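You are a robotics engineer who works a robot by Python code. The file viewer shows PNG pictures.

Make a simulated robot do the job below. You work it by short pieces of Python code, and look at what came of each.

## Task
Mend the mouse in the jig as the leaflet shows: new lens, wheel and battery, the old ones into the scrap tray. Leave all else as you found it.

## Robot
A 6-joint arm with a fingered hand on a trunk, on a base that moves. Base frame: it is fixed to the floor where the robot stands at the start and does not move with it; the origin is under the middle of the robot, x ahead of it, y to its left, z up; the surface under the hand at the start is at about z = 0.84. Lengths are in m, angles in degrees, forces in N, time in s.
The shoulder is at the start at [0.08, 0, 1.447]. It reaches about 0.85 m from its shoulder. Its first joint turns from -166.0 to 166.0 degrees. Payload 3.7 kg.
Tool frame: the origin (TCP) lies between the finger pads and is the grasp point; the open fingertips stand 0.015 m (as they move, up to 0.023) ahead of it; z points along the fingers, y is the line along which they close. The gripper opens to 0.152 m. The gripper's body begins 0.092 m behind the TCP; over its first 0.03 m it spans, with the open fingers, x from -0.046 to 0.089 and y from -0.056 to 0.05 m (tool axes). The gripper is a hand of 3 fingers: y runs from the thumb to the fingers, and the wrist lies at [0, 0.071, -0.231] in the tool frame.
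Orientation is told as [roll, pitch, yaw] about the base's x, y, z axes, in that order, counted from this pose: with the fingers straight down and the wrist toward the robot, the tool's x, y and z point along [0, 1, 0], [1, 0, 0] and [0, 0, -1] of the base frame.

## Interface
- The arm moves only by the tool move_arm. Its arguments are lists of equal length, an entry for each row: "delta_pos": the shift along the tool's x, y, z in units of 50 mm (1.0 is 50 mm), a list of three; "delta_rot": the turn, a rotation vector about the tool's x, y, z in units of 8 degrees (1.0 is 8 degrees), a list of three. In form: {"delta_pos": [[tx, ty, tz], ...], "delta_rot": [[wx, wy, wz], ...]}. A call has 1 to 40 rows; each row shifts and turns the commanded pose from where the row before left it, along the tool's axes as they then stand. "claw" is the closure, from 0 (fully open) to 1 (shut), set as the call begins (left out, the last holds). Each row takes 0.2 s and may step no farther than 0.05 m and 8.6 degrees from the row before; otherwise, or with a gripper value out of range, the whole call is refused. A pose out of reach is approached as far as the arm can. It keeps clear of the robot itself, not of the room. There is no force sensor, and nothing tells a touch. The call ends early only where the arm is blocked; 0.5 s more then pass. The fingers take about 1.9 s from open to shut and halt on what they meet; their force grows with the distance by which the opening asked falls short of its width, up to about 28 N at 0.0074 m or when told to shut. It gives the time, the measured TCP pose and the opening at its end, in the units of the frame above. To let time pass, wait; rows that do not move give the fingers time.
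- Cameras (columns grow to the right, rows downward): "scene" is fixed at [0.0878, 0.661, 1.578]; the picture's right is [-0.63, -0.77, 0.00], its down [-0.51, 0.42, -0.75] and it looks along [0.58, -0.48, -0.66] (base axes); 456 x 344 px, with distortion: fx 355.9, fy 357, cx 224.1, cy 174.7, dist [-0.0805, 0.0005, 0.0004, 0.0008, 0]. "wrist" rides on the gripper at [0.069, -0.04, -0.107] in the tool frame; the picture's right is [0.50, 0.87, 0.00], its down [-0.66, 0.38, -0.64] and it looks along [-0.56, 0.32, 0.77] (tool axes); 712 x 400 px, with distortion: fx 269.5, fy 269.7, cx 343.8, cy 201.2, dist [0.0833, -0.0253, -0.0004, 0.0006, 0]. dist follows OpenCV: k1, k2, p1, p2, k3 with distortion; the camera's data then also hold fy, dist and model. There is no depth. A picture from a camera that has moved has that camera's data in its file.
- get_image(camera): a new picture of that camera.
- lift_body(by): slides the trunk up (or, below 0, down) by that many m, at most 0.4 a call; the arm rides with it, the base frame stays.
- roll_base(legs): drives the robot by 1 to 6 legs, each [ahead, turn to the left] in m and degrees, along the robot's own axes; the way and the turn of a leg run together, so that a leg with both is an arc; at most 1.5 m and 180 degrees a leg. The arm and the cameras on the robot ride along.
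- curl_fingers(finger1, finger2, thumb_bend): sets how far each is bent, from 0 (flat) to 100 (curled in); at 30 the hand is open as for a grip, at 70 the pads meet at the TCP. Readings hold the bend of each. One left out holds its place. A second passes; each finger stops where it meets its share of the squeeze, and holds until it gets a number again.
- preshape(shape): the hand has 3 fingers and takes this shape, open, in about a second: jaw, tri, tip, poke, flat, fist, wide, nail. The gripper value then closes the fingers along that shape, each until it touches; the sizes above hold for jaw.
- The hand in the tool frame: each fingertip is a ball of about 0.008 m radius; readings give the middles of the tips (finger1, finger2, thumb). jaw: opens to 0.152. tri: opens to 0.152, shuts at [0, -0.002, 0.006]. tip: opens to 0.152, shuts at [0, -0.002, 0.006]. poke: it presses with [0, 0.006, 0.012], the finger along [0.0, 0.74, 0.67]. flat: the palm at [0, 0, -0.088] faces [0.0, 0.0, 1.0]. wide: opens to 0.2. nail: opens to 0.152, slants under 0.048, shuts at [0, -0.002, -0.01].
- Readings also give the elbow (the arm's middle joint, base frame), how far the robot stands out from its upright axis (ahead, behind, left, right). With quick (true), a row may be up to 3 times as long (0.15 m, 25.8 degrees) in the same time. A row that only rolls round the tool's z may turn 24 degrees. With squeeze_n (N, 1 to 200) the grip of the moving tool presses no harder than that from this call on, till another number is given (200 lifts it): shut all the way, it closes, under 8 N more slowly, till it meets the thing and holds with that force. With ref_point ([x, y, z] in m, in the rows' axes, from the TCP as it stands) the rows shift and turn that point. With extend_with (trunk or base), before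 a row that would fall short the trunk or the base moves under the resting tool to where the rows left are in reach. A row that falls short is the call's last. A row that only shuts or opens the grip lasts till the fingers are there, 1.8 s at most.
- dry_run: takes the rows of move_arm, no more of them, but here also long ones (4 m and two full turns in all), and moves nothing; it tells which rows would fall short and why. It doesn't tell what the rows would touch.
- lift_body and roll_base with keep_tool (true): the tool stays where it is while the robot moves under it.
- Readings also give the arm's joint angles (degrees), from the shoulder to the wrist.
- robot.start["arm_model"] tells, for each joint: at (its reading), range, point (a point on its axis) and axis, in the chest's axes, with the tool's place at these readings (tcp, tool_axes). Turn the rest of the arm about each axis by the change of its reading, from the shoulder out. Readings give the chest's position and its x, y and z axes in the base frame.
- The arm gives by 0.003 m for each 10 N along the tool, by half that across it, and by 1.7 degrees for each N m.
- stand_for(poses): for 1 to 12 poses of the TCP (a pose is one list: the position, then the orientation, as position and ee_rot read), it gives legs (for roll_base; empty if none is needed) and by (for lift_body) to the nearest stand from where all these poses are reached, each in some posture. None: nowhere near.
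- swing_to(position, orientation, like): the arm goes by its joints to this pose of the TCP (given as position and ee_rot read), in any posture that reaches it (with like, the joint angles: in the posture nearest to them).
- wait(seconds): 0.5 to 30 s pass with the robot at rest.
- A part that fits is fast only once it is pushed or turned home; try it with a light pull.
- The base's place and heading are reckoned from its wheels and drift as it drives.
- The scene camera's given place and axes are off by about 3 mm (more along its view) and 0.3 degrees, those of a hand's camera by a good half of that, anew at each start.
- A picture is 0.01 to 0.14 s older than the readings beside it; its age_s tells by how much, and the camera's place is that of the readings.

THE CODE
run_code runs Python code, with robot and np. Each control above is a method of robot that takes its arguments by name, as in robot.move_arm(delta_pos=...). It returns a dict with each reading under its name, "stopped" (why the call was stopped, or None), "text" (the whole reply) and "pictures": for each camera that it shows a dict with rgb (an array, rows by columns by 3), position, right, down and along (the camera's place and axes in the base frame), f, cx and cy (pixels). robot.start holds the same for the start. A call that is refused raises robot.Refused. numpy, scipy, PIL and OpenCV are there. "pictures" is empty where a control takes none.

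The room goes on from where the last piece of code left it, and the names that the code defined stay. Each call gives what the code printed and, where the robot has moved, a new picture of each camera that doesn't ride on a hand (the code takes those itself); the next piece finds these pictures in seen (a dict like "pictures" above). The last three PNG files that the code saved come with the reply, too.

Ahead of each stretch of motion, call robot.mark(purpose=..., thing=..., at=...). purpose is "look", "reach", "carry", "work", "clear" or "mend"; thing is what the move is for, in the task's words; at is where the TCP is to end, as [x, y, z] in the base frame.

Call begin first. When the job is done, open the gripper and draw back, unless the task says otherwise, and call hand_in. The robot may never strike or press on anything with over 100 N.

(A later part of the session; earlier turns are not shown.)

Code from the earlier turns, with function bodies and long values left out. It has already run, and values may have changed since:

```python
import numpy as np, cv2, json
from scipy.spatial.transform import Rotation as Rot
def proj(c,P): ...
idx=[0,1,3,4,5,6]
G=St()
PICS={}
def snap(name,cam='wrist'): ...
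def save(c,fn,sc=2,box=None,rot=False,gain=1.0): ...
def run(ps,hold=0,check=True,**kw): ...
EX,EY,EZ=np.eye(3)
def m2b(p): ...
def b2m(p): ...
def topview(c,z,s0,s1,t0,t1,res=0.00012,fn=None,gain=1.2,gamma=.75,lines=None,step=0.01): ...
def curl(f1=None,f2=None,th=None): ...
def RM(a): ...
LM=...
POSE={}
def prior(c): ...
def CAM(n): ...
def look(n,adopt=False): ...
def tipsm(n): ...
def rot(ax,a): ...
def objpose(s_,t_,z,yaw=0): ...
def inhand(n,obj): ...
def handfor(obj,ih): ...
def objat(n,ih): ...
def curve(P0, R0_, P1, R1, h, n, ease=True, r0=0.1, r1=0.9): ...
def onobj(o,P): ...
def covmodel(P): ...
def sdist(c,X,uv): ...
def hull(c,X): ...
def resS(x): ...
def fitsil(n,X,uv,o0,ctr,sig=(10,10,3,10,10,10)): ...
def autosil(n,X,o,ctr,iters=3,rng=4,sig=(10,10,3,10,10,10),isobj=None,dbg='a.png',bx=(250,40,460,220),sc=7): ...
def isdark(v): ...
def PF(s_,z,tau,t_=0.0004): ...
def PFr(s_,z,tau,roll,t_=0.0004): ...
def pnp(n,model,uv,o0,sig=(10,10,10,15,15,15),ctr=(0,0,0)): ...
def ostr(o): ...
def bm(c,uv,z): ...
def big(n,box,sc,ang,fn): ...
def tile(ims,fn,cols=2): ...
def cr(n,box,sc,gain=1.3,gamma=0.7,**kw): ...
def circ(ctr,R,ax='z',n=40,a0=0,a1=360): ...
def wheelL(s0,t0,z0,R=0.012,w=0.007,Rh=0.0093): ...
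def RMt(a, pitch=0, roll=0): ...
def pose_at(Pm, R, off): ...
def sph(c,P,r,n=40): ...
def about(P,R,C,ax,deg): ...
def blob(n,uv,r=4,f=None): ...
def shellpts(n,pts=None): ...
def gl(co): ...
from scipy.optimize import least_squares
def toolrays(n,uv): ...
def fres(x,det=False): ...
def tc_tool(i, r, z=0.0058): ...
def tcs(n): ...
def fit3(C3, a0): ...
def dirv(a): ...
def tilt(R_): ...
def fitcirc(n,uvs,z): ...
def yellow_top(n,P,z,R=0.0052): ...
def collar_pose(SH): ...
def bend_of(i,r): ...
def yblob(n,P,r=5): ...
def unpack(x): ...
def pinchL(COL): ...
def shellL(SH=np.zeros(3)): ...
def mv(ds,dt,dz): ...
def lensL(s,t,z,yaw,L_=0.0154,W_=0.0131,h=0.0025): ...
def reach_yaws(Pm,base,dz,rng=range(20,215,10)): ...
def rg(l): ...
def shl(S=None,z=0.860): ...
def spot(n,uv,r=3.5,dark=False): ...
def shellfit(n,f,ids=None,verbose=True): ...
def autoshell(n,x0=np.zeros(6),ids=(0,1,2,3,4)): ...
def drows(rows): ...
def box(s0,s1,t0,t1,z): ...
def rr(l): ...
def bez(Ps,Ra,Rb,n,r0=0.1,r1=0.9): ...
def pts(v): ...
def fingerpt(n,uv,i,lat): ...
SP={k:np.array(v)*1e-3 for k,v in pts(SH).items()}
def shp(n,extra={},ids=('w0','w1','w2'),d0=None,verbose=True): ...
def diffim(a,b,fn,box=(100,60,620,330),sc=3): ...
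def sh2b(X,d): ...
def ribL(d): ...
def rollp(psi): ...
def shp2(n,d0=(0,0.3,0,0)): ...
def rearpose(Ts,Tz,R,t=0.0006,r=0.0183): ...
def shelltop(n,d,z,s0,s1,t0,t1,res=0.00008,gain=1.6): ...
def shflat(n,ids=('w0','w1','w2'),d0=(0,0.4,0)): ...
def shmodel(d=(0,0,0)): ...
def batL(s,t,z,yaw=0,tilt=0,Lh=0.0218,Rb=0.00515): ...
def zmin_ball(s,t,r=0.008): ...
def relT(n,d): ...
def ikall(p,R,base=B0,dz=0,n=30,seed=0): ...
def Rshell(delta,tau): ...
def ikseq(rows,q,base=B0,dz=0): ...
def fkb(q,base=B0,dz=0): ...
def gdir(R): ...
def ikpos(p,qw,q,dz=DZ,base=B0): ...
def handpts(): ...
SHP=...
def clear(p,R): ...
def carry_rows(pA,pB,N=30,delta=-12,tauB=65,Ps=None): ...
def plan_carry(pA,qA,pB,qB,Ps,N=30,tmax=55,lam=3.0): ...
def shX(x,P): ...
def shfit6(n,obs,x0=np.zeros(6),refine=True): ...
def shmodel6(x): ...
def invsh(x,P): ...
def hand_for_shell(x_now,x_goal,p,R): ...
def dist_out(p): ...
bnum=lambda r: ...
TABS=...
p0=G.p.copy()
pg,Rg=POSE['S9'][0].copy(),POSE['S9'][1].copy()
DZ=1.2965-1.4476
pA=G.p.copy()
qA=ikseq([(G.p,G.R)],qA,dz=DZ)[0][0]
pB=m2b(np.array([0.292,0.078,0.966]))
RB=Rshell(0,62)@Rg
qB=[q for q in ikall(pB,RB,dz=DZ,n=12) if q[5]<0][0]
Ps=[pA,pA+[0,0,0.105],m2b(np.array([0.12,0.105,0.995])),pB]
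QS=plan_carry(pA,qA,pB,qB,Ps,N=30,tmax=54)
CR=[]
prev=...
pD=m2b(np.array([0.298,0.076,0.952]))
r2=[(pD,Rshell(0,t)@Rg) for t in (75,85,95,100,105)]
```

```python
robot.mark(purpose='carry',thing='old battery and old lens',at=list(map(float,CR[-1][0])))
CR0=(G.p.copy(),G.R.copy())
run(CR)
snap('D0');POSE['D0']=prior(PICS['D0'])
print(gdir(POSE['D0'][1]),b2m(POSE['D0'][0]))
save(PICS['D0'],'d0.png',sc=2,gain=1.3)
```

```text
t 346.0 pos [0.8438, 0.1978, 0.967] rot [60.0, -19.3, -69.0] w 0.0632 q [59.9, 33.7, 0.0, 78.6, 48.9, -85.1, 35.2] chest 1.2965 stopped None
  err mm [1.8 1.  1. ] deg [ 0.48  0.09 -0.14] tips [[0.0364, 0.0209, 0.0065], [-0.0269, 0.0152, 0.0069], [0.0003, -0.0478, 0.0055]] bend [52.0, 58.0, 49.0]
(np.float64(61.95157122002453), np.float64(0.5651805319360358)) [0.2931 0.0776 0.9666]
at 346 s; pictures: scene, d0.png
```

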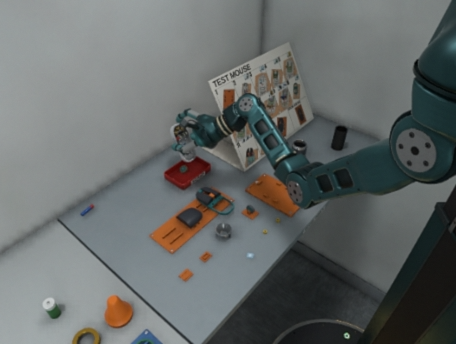

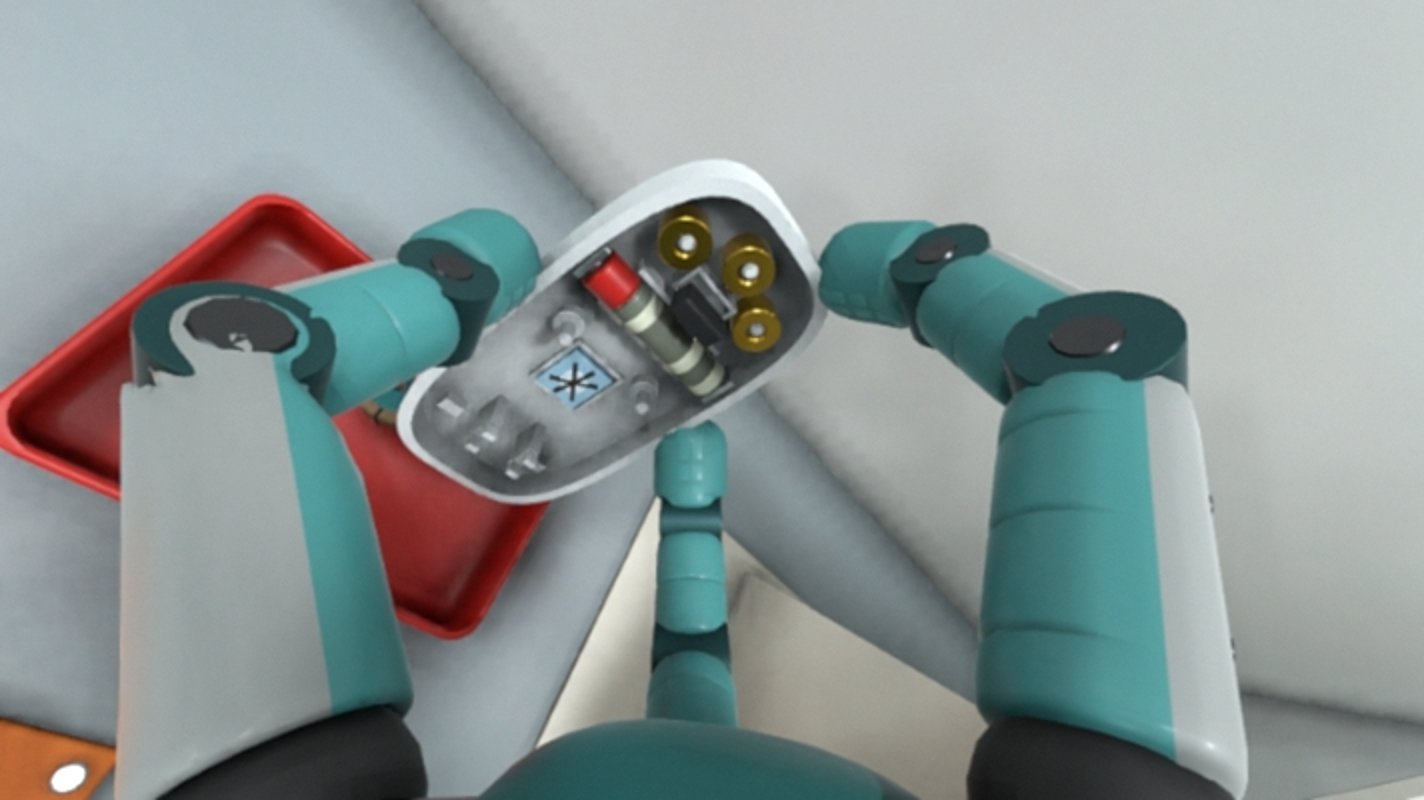

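```python
print(np.round(bm(CAM('D0'),[(136,97),(-1,212),(229,319),(273,256),(185,128)],0.858),4))
print(np.round(bm(CAM('D0'),[(193,203)],0.848),4), 'screw',np.round(bm(CAM('D0'),[(34,389)],0.846),4))
print({k:np.round(b2m(v),4).tolist() for k,v in LM.items()})
im=np.array(topview(CAM('D0'),0.858,0.19,0.36,0.0,0.2,res=0.0003,step=0.02))
tile([im,cr('S10',(180,60,440,270),3,gain=1.3)[:im.shape[0],:im.shape[1]]],'d0t.png')
a=PICS['S10']['rgb'];b=PICS['D0']['rgb']
for k in ('w0','w1','w2'):
    pass
print([spot('S10',u,2.5) for u in ((344,121),(375,135),(379,164))]);print([spot('D0',u,2.5) for u in ((343.5,121),(375,135),(379,164))])
```

```text
[[0.3083 0.1689 0.858 ]
 [0.2241 0.1674 0.858 ]
 [0.2215 0.0428 0.858 ]
 [0.2729 0.0373 0.858 ]
 [0.3123 0.1408 0.858 ]]
[[0.2762 0.1065 0.848 ]] screw [[0.1627 0.1076 0.846 ]]
{'jFR': [0.0737, -0.0418, 0.8498], 'jFL': [0.0737, 0.0418, 0.8498], 'jRL': [-0.0737, 0.0418, 0.8498], 'jRR': [-0.0738, -0.0418, 0.8498], 'r1': [0.086, 0.106, 0.8465], 'r2': [0.1665, 0.1102, 0.841], 'p_RLcorner': [-0.0812, 0.0486, 0.8473], 'p_FRcorner': [0.0801, -0.0494, 0.8476], 'p_dpiFR': [0.0173, -0.0047, 0.8812], 'p_dpiFL': [0.0167, 0.0045, 0.8821], 'p_dpiRR': [0.003, -0.0049, 0.8821], 'p_dpiRL': [0.0031, 0.0043, 0.8822], 'p_seamR': [0.0006, -0.0286, 0.867], 'p_wheelaxle': [0.0158, 0.1019, 0.8572], 'p_restc': [0.0805, 0.1, 0.8431], 'p_restc2': [0.1674, 0.0986, 0.8444], 'p_r2': [0.1625, 0.1062, 0.8459], 'p_r4': [0.1628, 0.3429, 0.8453], 'p_rib2b': [0.0939, 0.2457, 0.8519], 'p_rib2a': [0.1528, 0.228, 0.8527], 'p_rib3bL': [0.1305, 0.3302, 0.8516], 'p_rib3bR': [0.134, 0.2855, 0.8517], 'p_rib1aR': [0.1156, 0.1114, 0.8521], 'p_rib1aL': [0.1135, 0.1927, 0.8514], 'p_r3': [0.0874, 0.3419, 0.8457], 'p_wR': [-0.0396, -0.0132, 0.8578], 'p_wM': [-0.0466, 0.0004, 0.8589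], 'p_wL': [-0.0396, 0.0145, 0.8591], 'p_hR': [-0.0049, -0.0136, 0.8664], 'p_hL': [-0.0045, 0.0144, 0.8663], 'p_cR': [-0.0104, -0.0252, 0.867], 'p_cL': [-0.0101, 0.0256, 0.8673], 'p_ribRR': [-0.0272, -0.0141, 0.8567], 'p_ribRL': [-0.0271, 0.0148, 0.8572], 'p_rcv': [-0.0317, -0.0054, 0.864], 'p_dpiFRb': [0.0168, -0.0046, 0.8819]}
[array([343.7387, 121.7545]), array([375.4083, 135.699 ]), array([379.2955, 164.8073])]
[array([343.3305, 121.1243]), array([375.1531, 135.5798]), array([378.2166, 164.7145])]
at 346 s; pictures: d0t.png
```

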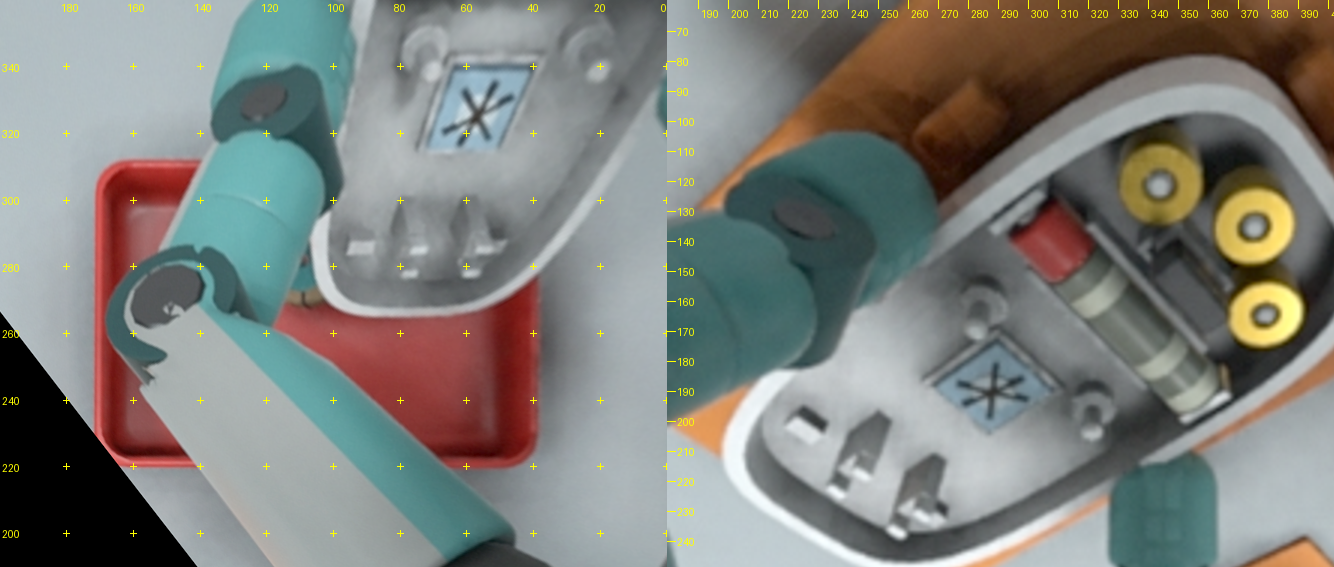

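```python
pD=m2b(np.array([0.2885,0.079,0.9455]))
p0=G.p.copy()
taus=(68,75,82,87,90,92,94,95.5,97)
rows=[(p0+(pD-p0)*min(1,(t-62)/25),Rshell(0,t)@Rg) for t in taus]
print([np.round(clear(*r_),3).tolist() for r_ in rows])
robot.mark(purpose='work',thing='old battery and old lens',at=list(map(float,pD)))
run(rows,hold=1)
snap('D1');POSE['D1']=prior(PICS['D1'])
print(gdir(POSE['D1'][1]),b2m(POSE['D1'][0]))
save(PICS['D1'],'d1.png',sc=2,gain=1.3)
```

```text
[[0.927, 0.88, 0.011], [0.917, 0.873, 0.011], [0.905, 0.867, 0.012], [0.895, 0.864, 0.012], [0.89, 0.864, 0.012], [0.885, 0.865, 0.012], [0.88, 0.865, 0.012], [0.877, 0.865, 0.012], [0.873, 0.866, 0.012]]
t 348.5 pos [0.8393, 0.1968, 0.9456] rot [97.1, -21.9, -82.8] w 0.0633 q [61.6, 24.3, 0.0, 61.4, 82.6, -57.8, -21.1] chest 1.2965 stopped None
  err mm [ 1.  -0.3  0.1] deg [ 0.28  0.32 -0.21] tips [[0.0364, 0.0209, 0.0065], [-0.0269, 0.0152, 0.0069], [0.0003, -0.0478, 0.0055]] bend [52.0, 58.0, 49.0]
(np.float64(96.75184247997063), np.float64(0.3457225135192871)) [0.2882 0.0784 0.9457]
at 349 s; pictures: scene, d1.png
```

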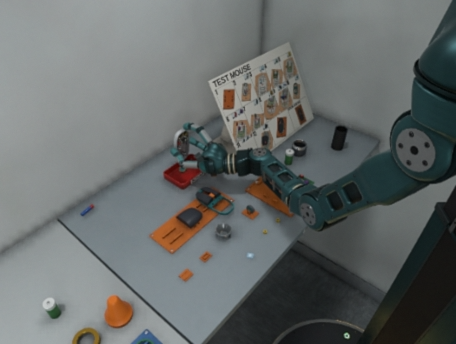

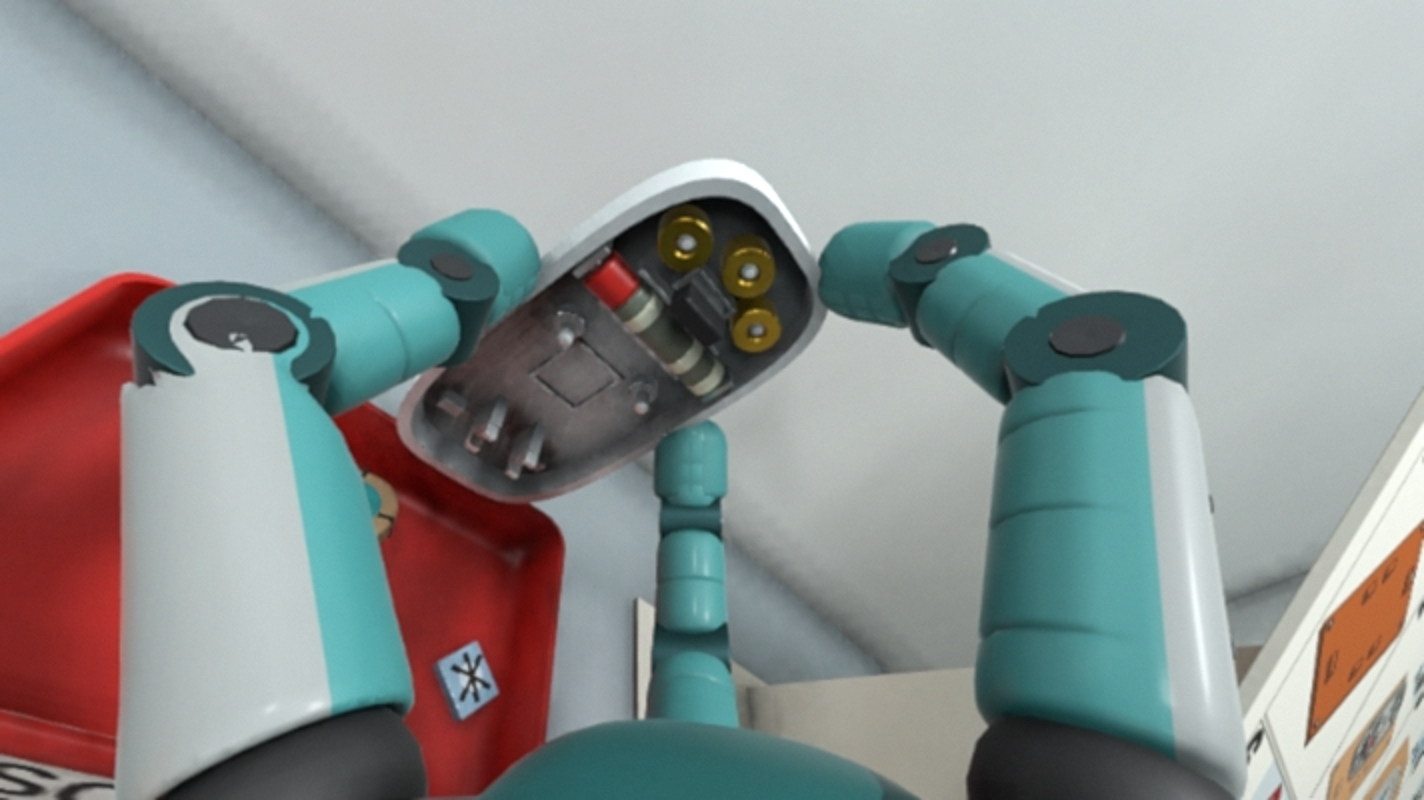

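```python
snap('D2');POSE['D2']=prior(PICS['D2'])
tile([cr('D0',(270,90,410,220),6,gain=1.5),cr('D2',(270,90,410,220),6,gain=1.9)],'d2.png')
print(bm(CAM('D2'),[(233.5,340)],0.845))
```

```text
[[0.2614 0.0545 0.845 ]]
at 349 s; pictures: d2.png
```

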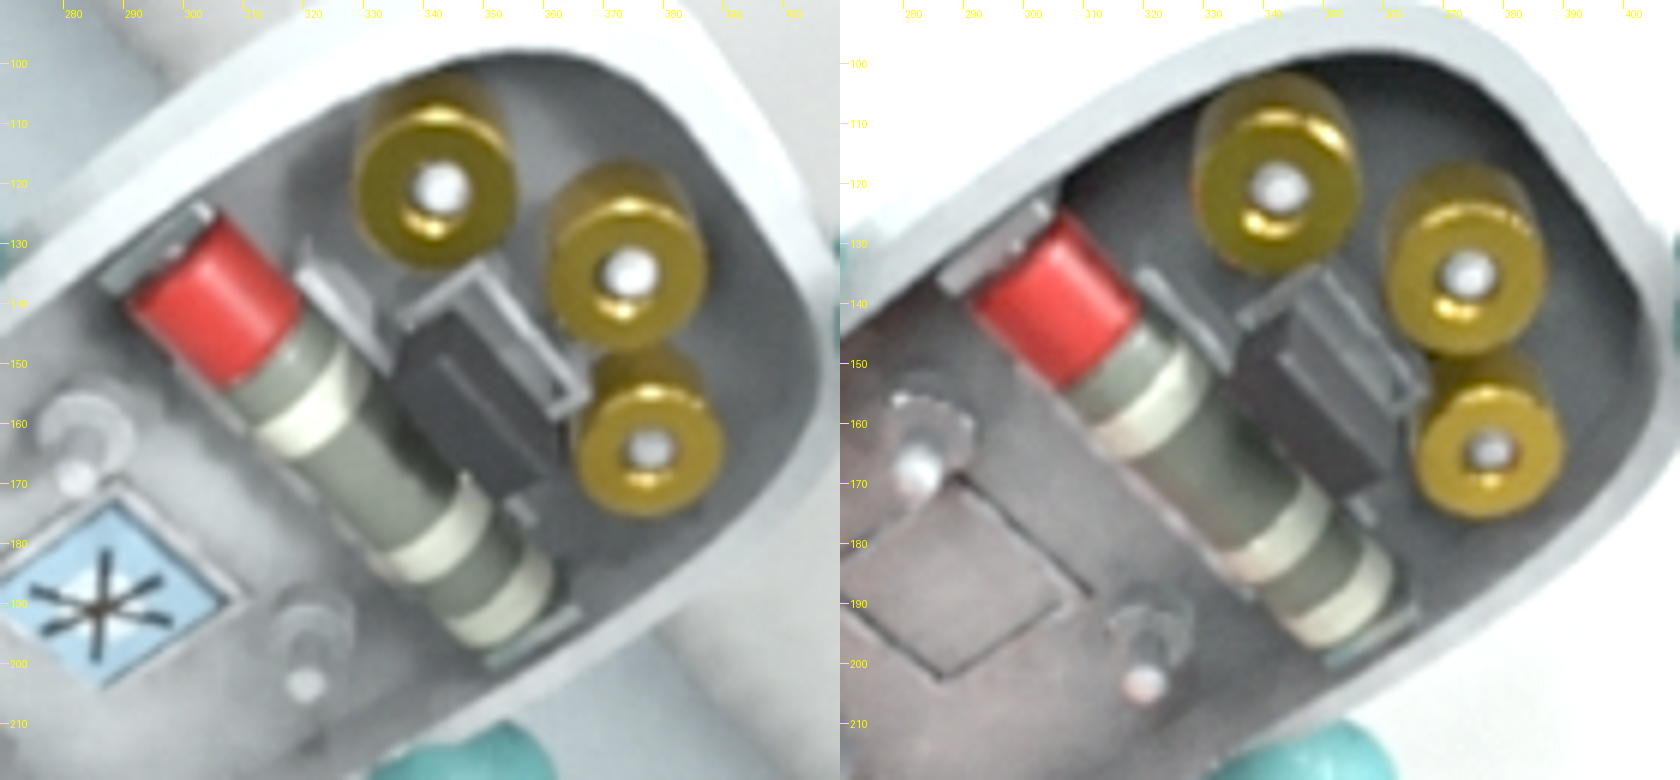

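```python
def redc(n):
    a=PICS[n]['rgb'][115:175,280:330].astype(float);m=(a[...,0]>1.9*a[...,1])&(a[...,0]>70)
    if m.sum()<20: return None
    yy,xx=np.nonzero(m);return np.array([xx.mean()+280,yy.mean()+115,m.sum()])
def wtc(n):
    out=[]
    for (u,v) in ((342.5,120),(375,135),(378,164)):
        x0,y0=int(u)-17,int(v)-20;a=PICS[n]['rgb'][y0:y0+38,x0:x0+35].astype(float)
        yy,xx=np.mgrid[y0:y0+38,x0:x0+35]
        m=(a[...,1]>1.6*a[...,2])&(a[...,1]>0.62*a[...,0])&(np.hypot(xx-u,yy-v+1)<17)
        out.append([xx[m].mean(),yy[m].mean()])
    return np.round(out,1)
print(redc('D0'),redc('D2'),wtc('D0').tolist(),wtc('D2').tolist())
def tiltpose(t):
    R=Rshell(0,t)@Rg;p=pD.copy();lowz=clear(p,R)[0]
    if lowz<0.862: p[2]+=0.862-lowz
    return p,R
r0_=redc('D2');w0_=wtc('D2')
for t in (99.5,102,104.5):
    p,R=tiltpose(t);robot.mark(purpose='work',thing='old battery',at=list(map(float,p)))
    run([(p,R)]);n='D%d'%(t*10);snap(n);POSE[n]=prior(PICS[n])
    rc=redc(n);w=wtc(n);print(t,np.round(gdir(POSE[n][1]),1),rc,(w-w0_).tolist())
    if rc is None or np.abs(rc[:2]-r0_[:2]).max()>1.5 or np.abs(w-w0_).max()>1.0: break
save(PICS[n],'d3.png',sc=2,gain=1.3)
```

```text
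[306.7655 140.7356 435.    ] [306.2145 141.4826 373.    ] [[342.0, 118.7], [373.6, 133.7], [377.2, 161.4]] [[342.2, 119.1], [373.3, 134.2], [377.0, 161.8]]
t 349.1 pos [0.8398, 0.1966, 0.9455] rot [100.3, -21.8, -84.1] w 0.0633 q [61.6, 25.0, 0.0, 57.6, 87.1, -57.4, -28.0] chest 1.2965 stopped None
  err mm [ 1.5 -0.5  0. ] deg [ 0.28 -0.16 -0.31] tips [[0.0364, 0.0209, 0.0065], [-0.0269, 0.0152, 0.0069], [0.0003, -0.0478, 0.0055]] bend [52.0, 58.0, 49.0]
99.5 [99.7  0.2] [306.1952 141.8396 374.    ] [[0.0, 0.0], [0.0, 0.0], [-0.10000000000002274, 0.0]]
t 349.8 pos [0.8397, 0.1964, 0.9453] rot [102.8, -21.6, -85.0] w 0.0633 q [61.6, 25.9, 0.0, 53.9, 91.2, -57.4, -34.0] chest 1.2965 stopped None
  err mm [ 1.4 -0.7 -0.5] deg [ 0.26  0.01 -0.27] tips [[0.0364, 0.0209, 0.0065], [-0.0269, 0.0152, 0.0069], [0.0003, -0.0478, 0.0055]] bend [52.0, 58.0, 49.0]
102 [102.1   0.2] None [[-0.30000000000001137, -0.09999999999999432], [0.0999999999999659, 0.0], [0.10000000000002274, 0.0]]
at 350 s; pictures: scene, d3.png
```

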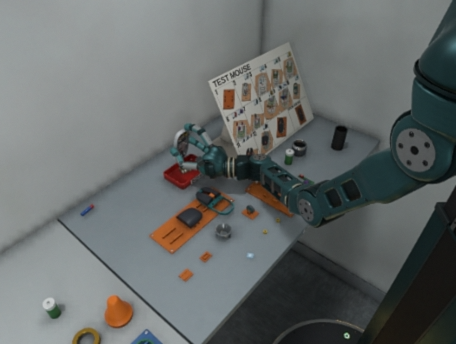

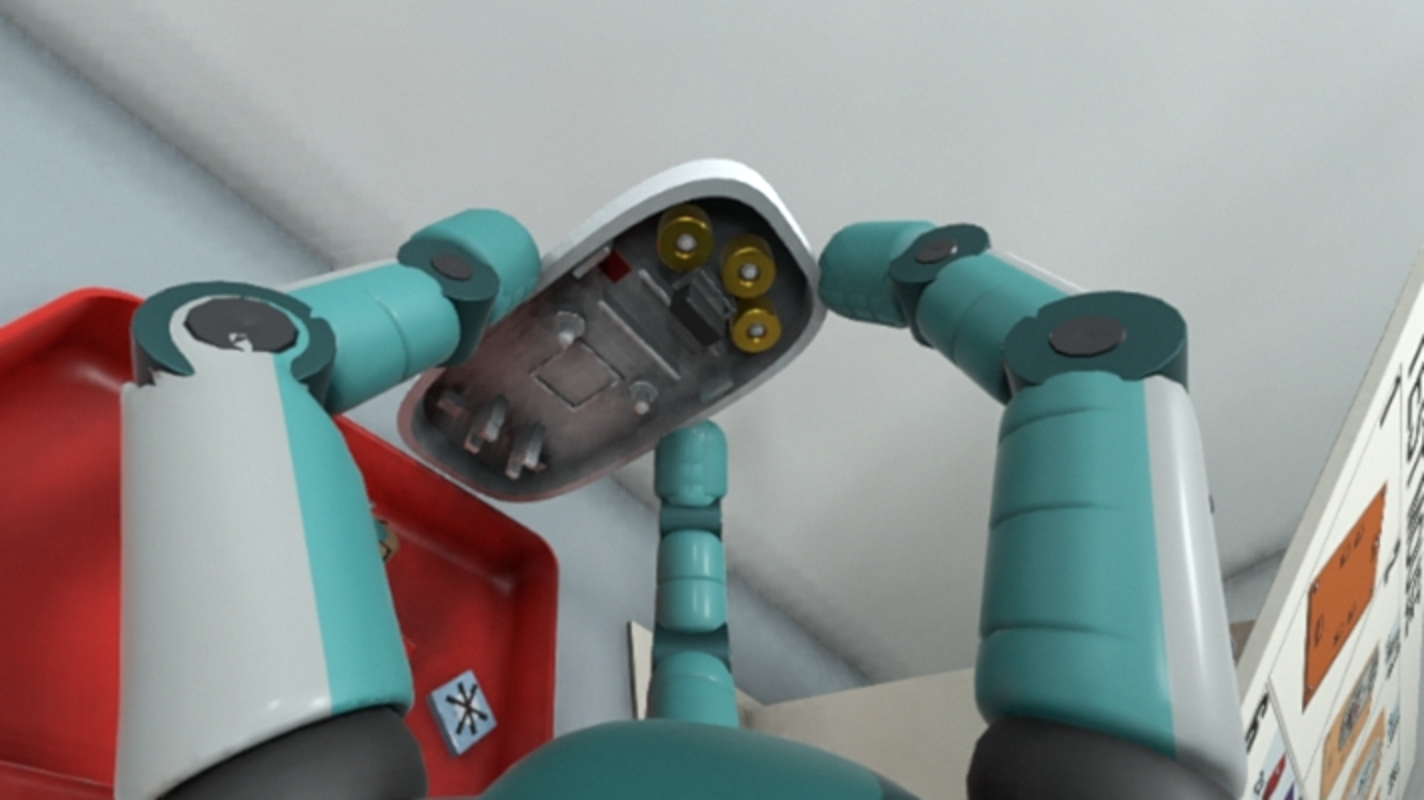

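```python
p0=G.p.copy();pE=CR[-1][0]
rows=[(p0+(pE-p0)*np.clip((102-t)/40,0,1),Rshell(0,t)@Rg) for t in (95,87,79,71,64)]+[CR[-1]]
robot.mark(purpose='carry',thing='shell',at=list(map(float,pg)))
run(rows+CR[::-1][1:5])
snap('D4');POSE['D4']=prior(PICS['D4'])
save(PICS['D4'],'d4.png',sc=2,gain=1.3)
```

```text
t 352.7 pos [0.7767, 0.1877, 0.9771] rot [53.6, -42.5, -47.1] w 0.063 q [62.1, 26.6, 0.0, 97.4, 38.2, -104.3, 14.9] chest 1.2965 stopped None
  err mm [ 1.4 -1.7  1.9] deg [ 0.42 -0.22 -0.09] tips [[0.0364, 0.0209, 0.0065], [-0.0269, 0.0152, 0.0069], [0.0003, -0.0478, 0.0055]] bend [52.0, 58.0, 49.0]
at 353 s; pictures: scene, d4.png
```

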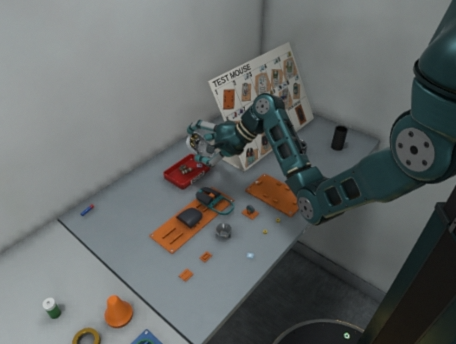

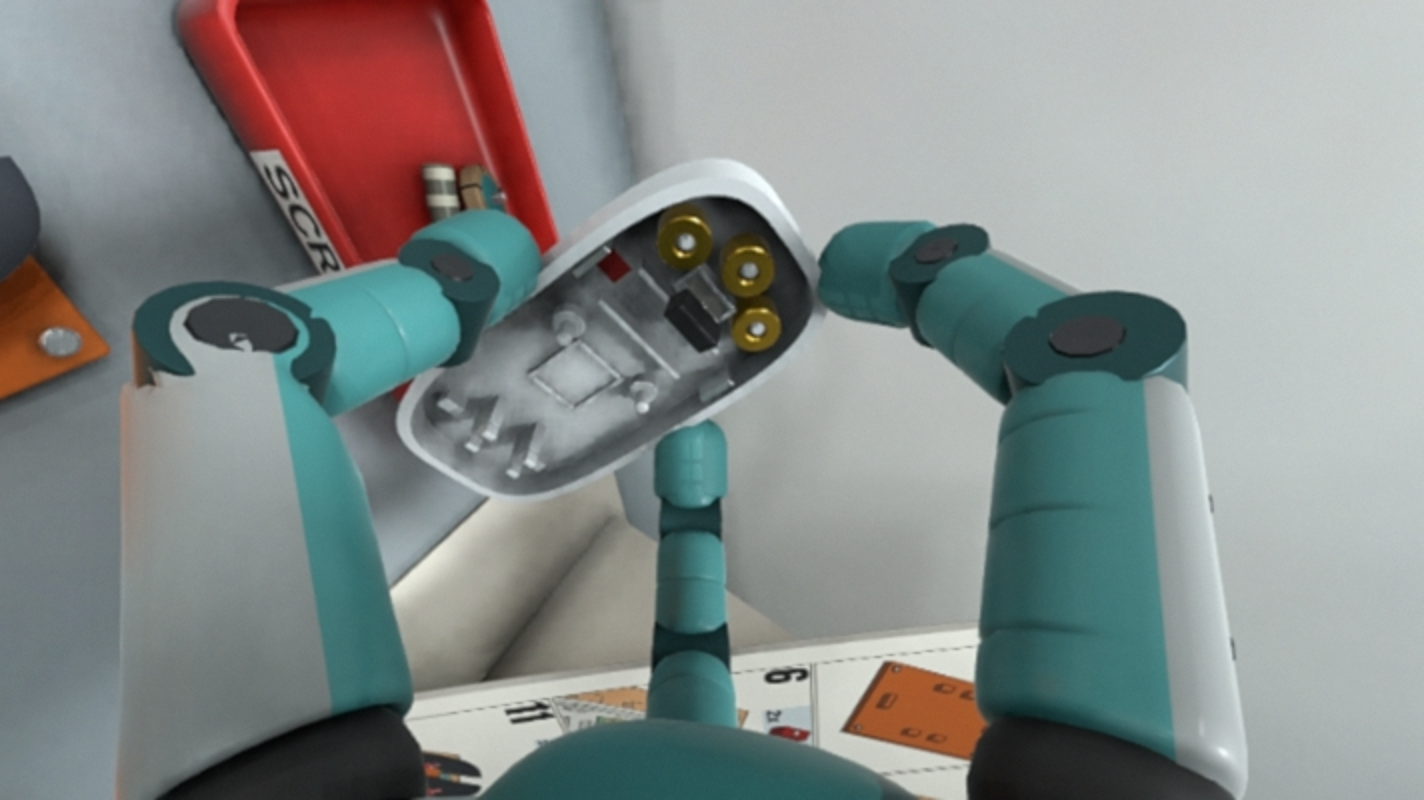

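```python
tile([cr(n,(310,115,390,190),8,gain=1.7) for n in ('S10','D0','D1020','D4')],'d4c.png')
```

```text
at 353 s; pictures: d4c.png
```

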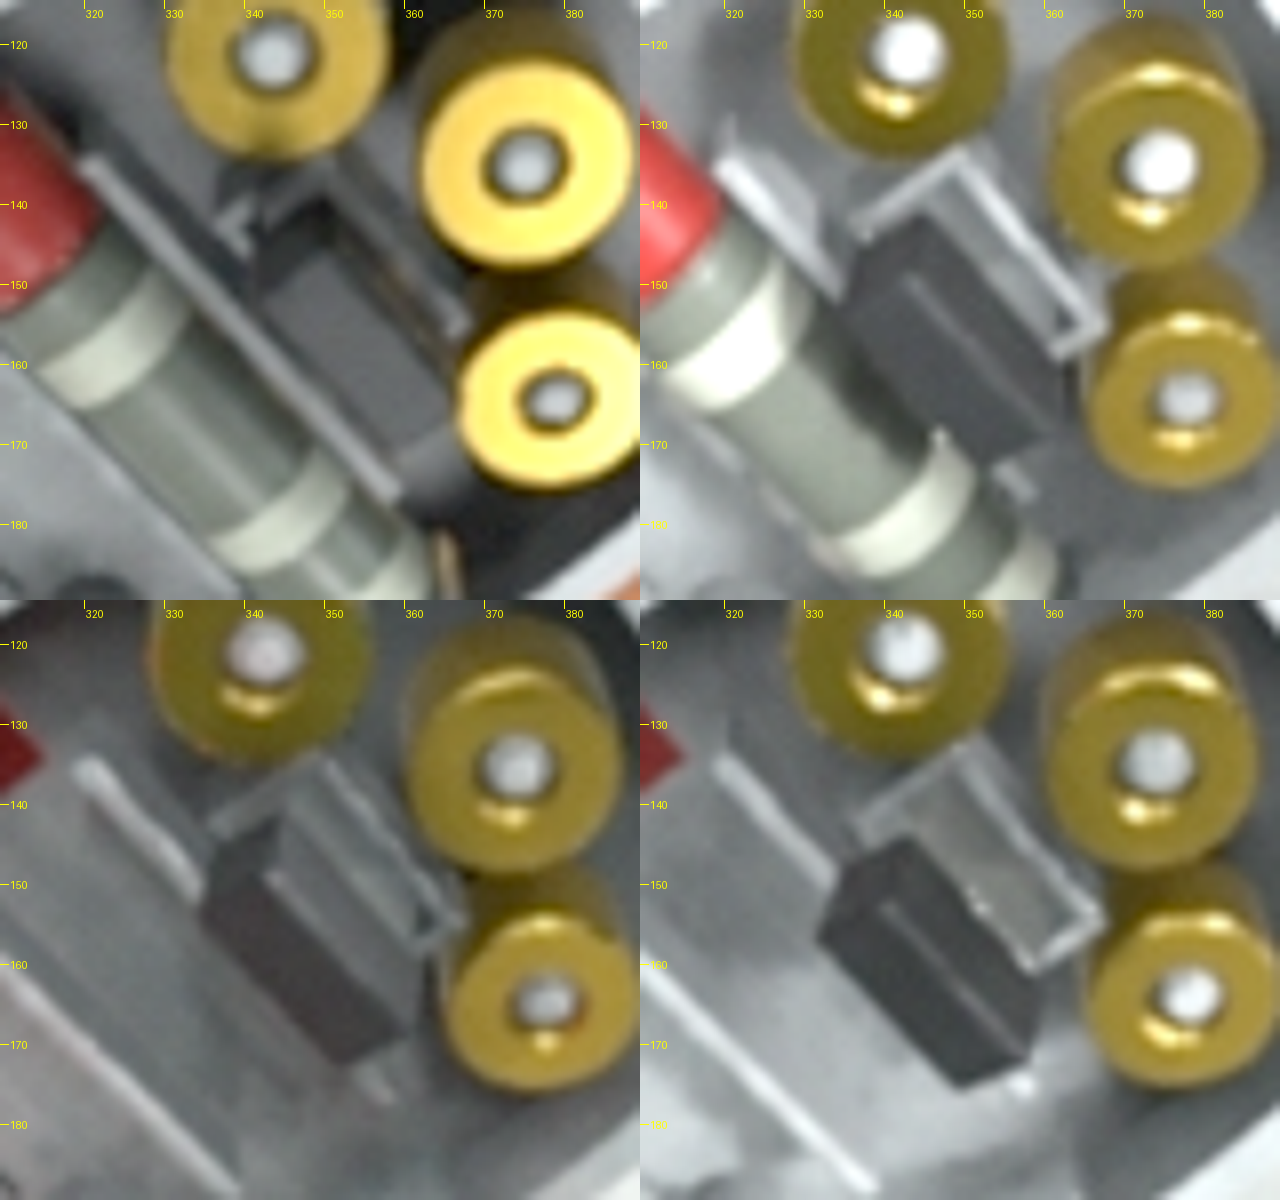

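```python
robot.mark(purpose='carry',thing='shell',at=list(map(float,CR0[0])))
run(CR[::-1][5:]+[CR0])
look('S11');print(np.round(tipsm('S11')*1000,1))
tile([cr('S10',(170,60,490,280),3,gain=1.3),cr('S11',(170,60,490,280),3,gain=1.3)],'s11.png')
```

```text
t 358.3 pos [0.5464, 0.0742, 0.8762] rot [-0.4, -0.4, 122.9] w 0.063 q [58.7, 9.1, 0.0, 121.0, -28.9, -99.8, -144.0] chest 1.2965 stopped None
  err mm [1.  1.2 0.5] deg [ 0.55 -0.12  0.01] tips [[0.0364, 0.0209, 0.0065], [-0.0269, 0.0152, 0.0069], [0.0003, -0.0478, 0.0055]] bend [52.0, 58.0, 49.0]
S11 {}
 located S11 corr [0. 0. 0. 0. 0. 0.] cost 0.0 mouse frame [-0.0212  0.0105  0.8763] rot [ -0.47  -0.42 112.49] off G [0.6 0.9 0.6]
[[-62.8  15.9 869.7]
 [ -2.2  34.9 869.8]
 [ -3.2 -33.7 870.5]]
at 358 s; pictures: scene, s11.png
```

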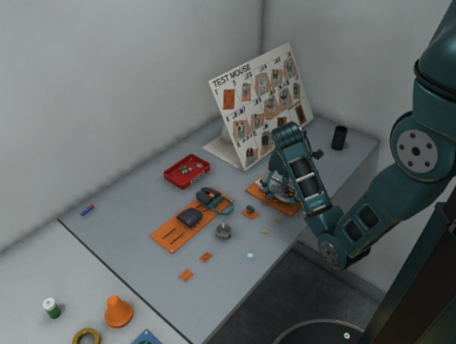

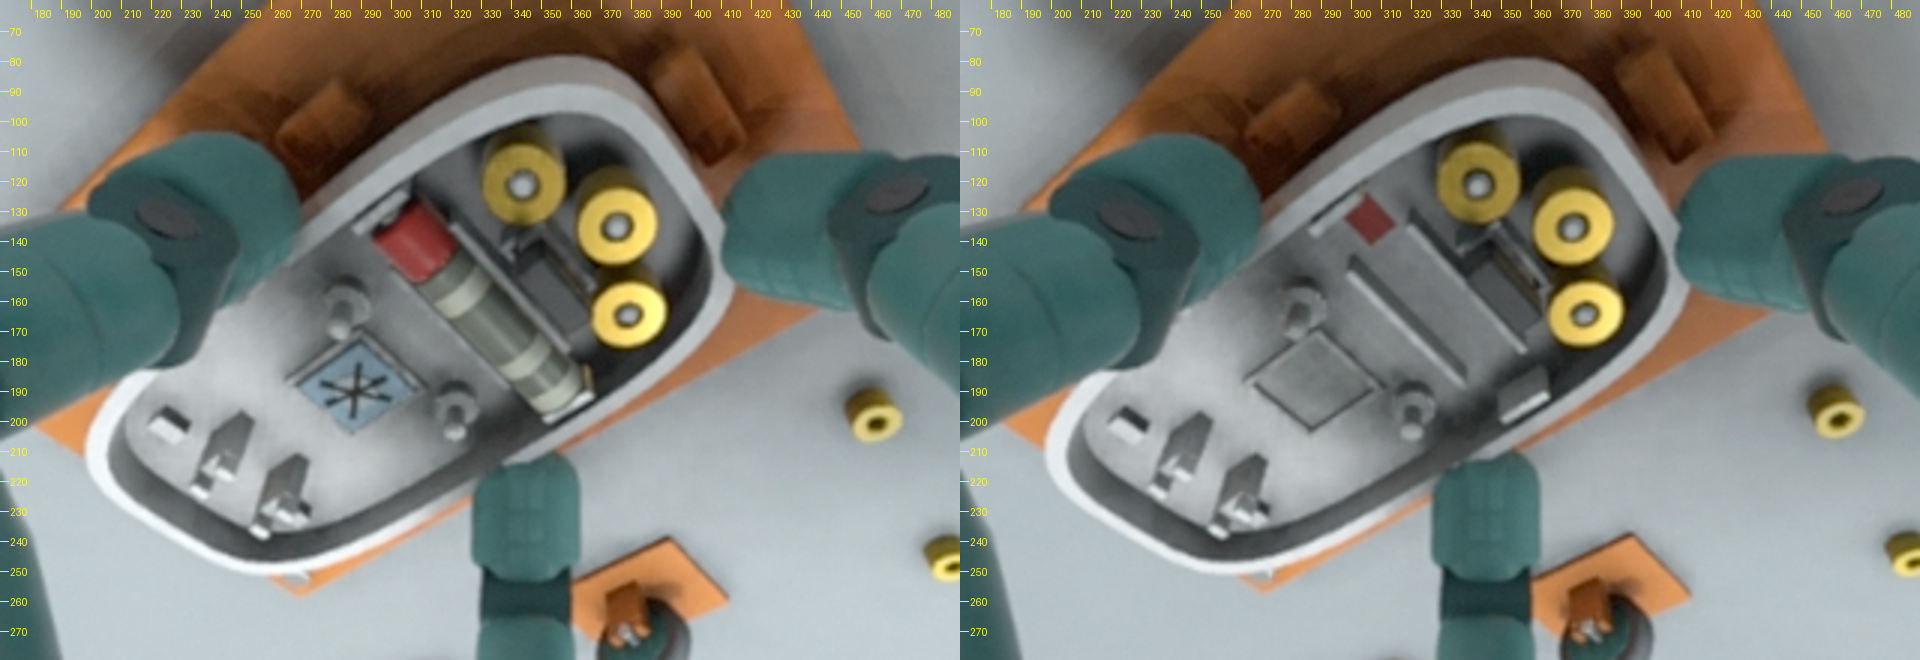

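```python
def shpose(n,dz=0,ids=('w0','w1','w2','pL','pR'),d0=(0,0,0),r=3.0):
    d=np.array(d0,float)
    X=lambda d:m2b(shX(np.array([d[0],d[1],dz,0,0,d[2]]),[SP[k] for k in ids]))
    for it in range(3):
        o=np.array([spot(n,u,r if k[0]=='w' else 2.2) for k,u in zip(ids,proj(CAM(n),X(d)))])
        s_=least_squares(lambda d:np.r_[((proj(CAM(n),X(d))-o)/0.3).ravel(),d[2]/3],d,loss='soft_l1');d=s_.x
    print(n,'shell',d.round(2),'res',np.round((proj(CAM(n),X(d))-o),1).tolist());return d
shpose('S8');shpose('S9',d0=(0.5,0,0));shpose('S10',dz=11.2);d=shpose('S11',dz=12.1,d0=(0.5,0,0))
tile([cr('S11',(170,60,490,280),4,gain=1.5,lines=TABS+shmodel6(np.array([d[0],d[1],12.1,0,0,d[2]]))[:-1])],'s11.png',cols=1)
```

```text
S8 shell [ 0.15 -0.02  0.37] res [[-0.2, -0.2], [0.2, 0.1], [0.3, 0.1], [0.1, 0.4], [-0.7, -0.1]]
S9 shell [0.62 0.68 0.56] res [[-0.1, -0.3], [0.2, -0.2], [0.3, 0.4], [-0.2, 0.7], [-0.1, 0.0]]
S10 shell [0.17 1.77 0.84] res [[-0.4, -0.4], [0.1, 0.1], [0.4, 0.5], [0.4, 0.8], [-0.5, -0.4]]
S11 shell [1.36 0.28 0.8 ] res [[-0.2, -0.1], [0.1, -0.1], [0.2, 0.6], [0.3, 1.0], [-0.7, -0.3]]
at 358 s; pictures: s11.png
```

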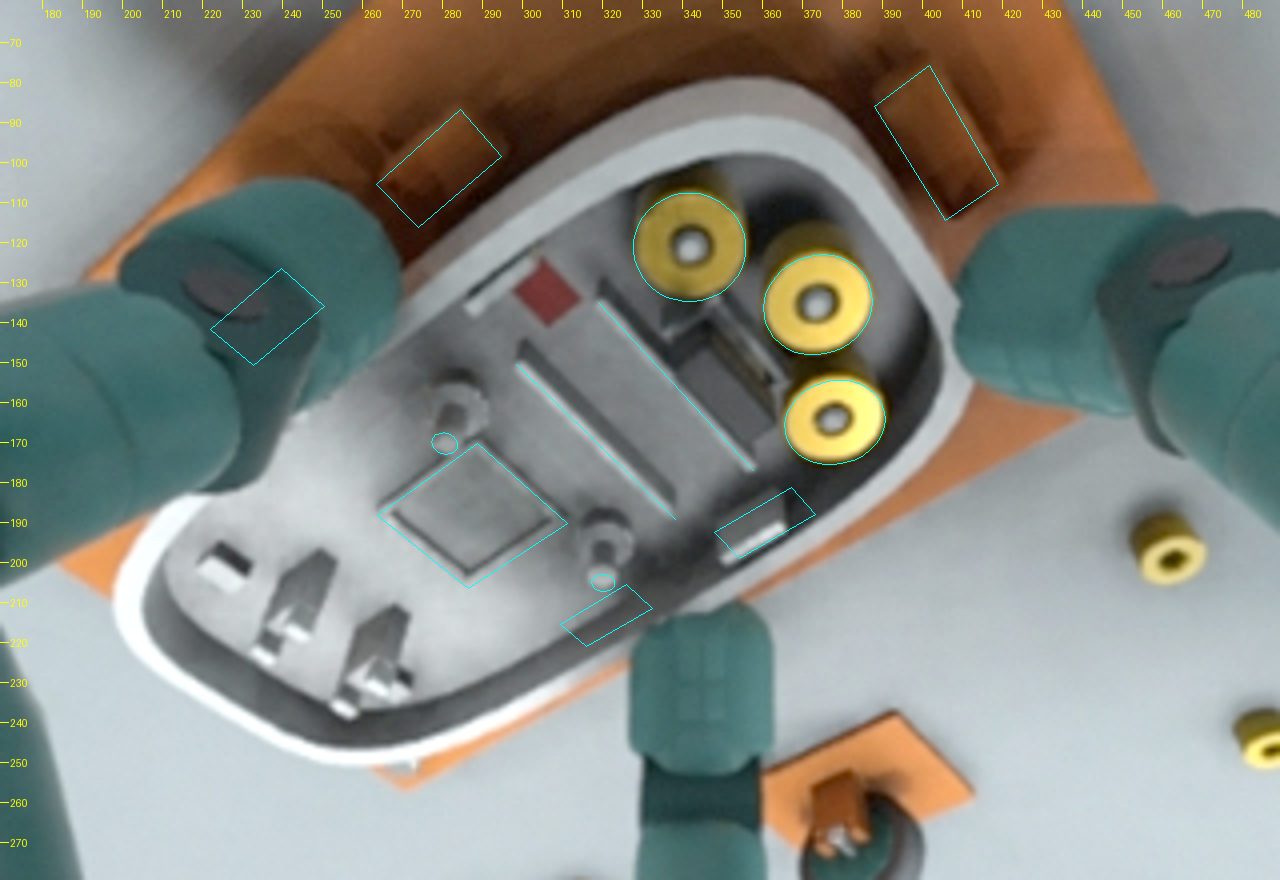

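```python
p0=G.p.copy();R1=rot(EZ,-0.35)@G.R
robot.mark(purpose='carry',thing='shell',at=list(map(float,p0+mv(-0.0013,0,-0.0122))))
run([(p0+mv(-0.0013,0,-0.003),R1),(p0+mv(-0.0013,0,-0.005),R1)])
look('S12');dz=(POSE['S12'][0][2]-0.8642)*1000;print(dz);d=shpose('S12',dz=dz,d0=(0.3,0,0.5))
tile([cr('S12',(170,60,490,280),4,gain=1.5,lines=TABS+shmodel6(np.array([d[0],d[1],dz,0,0,d[2]]))[:-1])],'s11.png',cols=1)
```

```text
t 359.1 pos [0.5444, 0.0735, 0.8711] rot [-0.3, -0.4, 122.4] w 0.0629 q [58.9, 8.3, 0.0, 120.7, -29.0, -99.0, -143.2] chest 1.2965 stopped None
  err mm [0.3 0.8 0.4] deg [ 0.5  -0.04 -0.14] tips [[0.0364, 0.0209, 0.0065], [-0.0269, 0.0152, 0.0069], [0.0003, -0.0478, 0.0055]] bend [52.0, 58.0, 49.0]
S12 {'jFL': array([-0.2, -0. ])}
 located S12 corr [-0.1  0.1 -0.   0.   0.   0.1] cost 0.1 mouse frame [-0.0236  0.0106  0.8703] rot [ -0.34  -0.36 112.02] off G [-0.4  0.9 -0.4]
6.1168717715535115
S12 shell [-0.93  0.34  0.29] res [[-0.4, -0.2], [0.1, 0.0], [0.4, 0.5], [0.3, 1.1], [-1.7, -0.3]]
at 359 s; pictures: scene, s11.png
```

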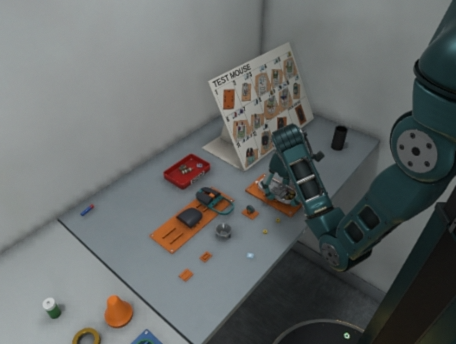

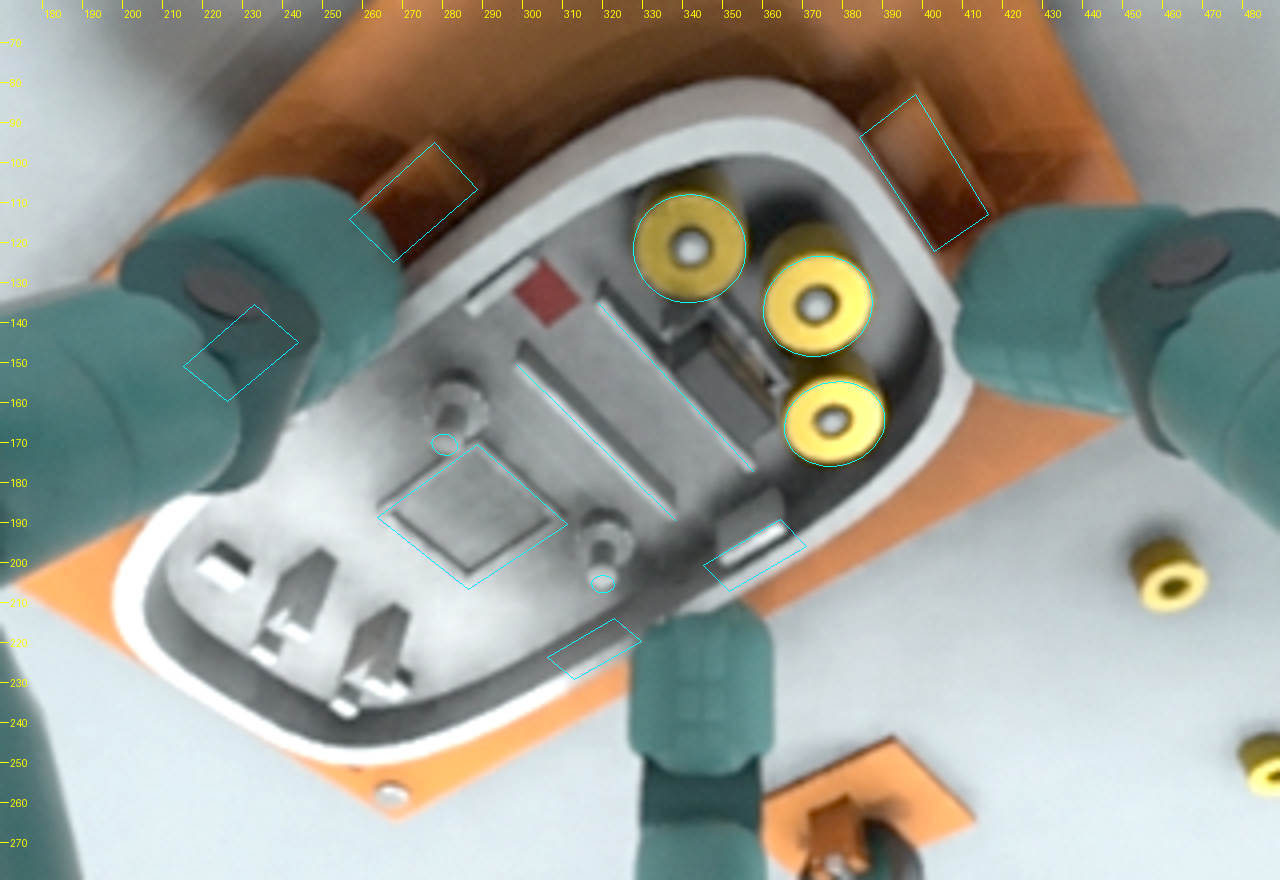

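```python
p0=G.p.copy()
robot.mark(purpose='carry',thing='shell',at=list(map(float,p0+mv(0.0008,-0.0001,-0.0064))))
run([(p0+mv(0.0008,-0.0001,z),G.R) for z in (0.0,-0.002,-0.0045,-0.0064)])
look('S13');dz=(POSE['S13'][0][2]-0.8642)*1000;print(dz);d=shpose('S13',dz=0,d0=(0.3,0,0.5))
tile([cr('S9',(170,60,490,280),3,gain=1.3),cr('S13',(170,60,490,280),3,gain=1.3)],'s11.png')
```

```text
t 360.3 pos [0.5456, 0.0738, 0.866] rot [-0.6, 0.0, 122.4] w 0.0629 q [58.8, 7.9, 0.0, 119.9, -29.0, -97.8, -142.4] chest 1.2966 stopped None
  err mm [0.6 1.  1.7] deg [ 0.32 -0.51 -0.14] tips [[0.0364, 0.0209, 0.0065], [-0.0269, 0.0152, 0.0069], [0.0003, -0.0478, 0.0055]] bend [52.0, 58.0, 49.0]
S13 {'jFL': array([-0.2,  0.9])}
 located S13 corr [-0.2 -0.2 -0.4 -0.2  0.4 -0.1] cost 1.0 mouse frame [-0.0222  0.0105  0.8654] rot [ -0.58  -0.14 112.  ] off G [0.1 0.9 1.1]
1.232279513235346
S13 shell [0.65 0.73 0.36] res [[-0.2, 0.0], [-0.0, 0.0], [0.2, 0.3], [0.9, 0.1], [-0.3, -1.1]]
at 360 s; pictures: scene, s11.png
```

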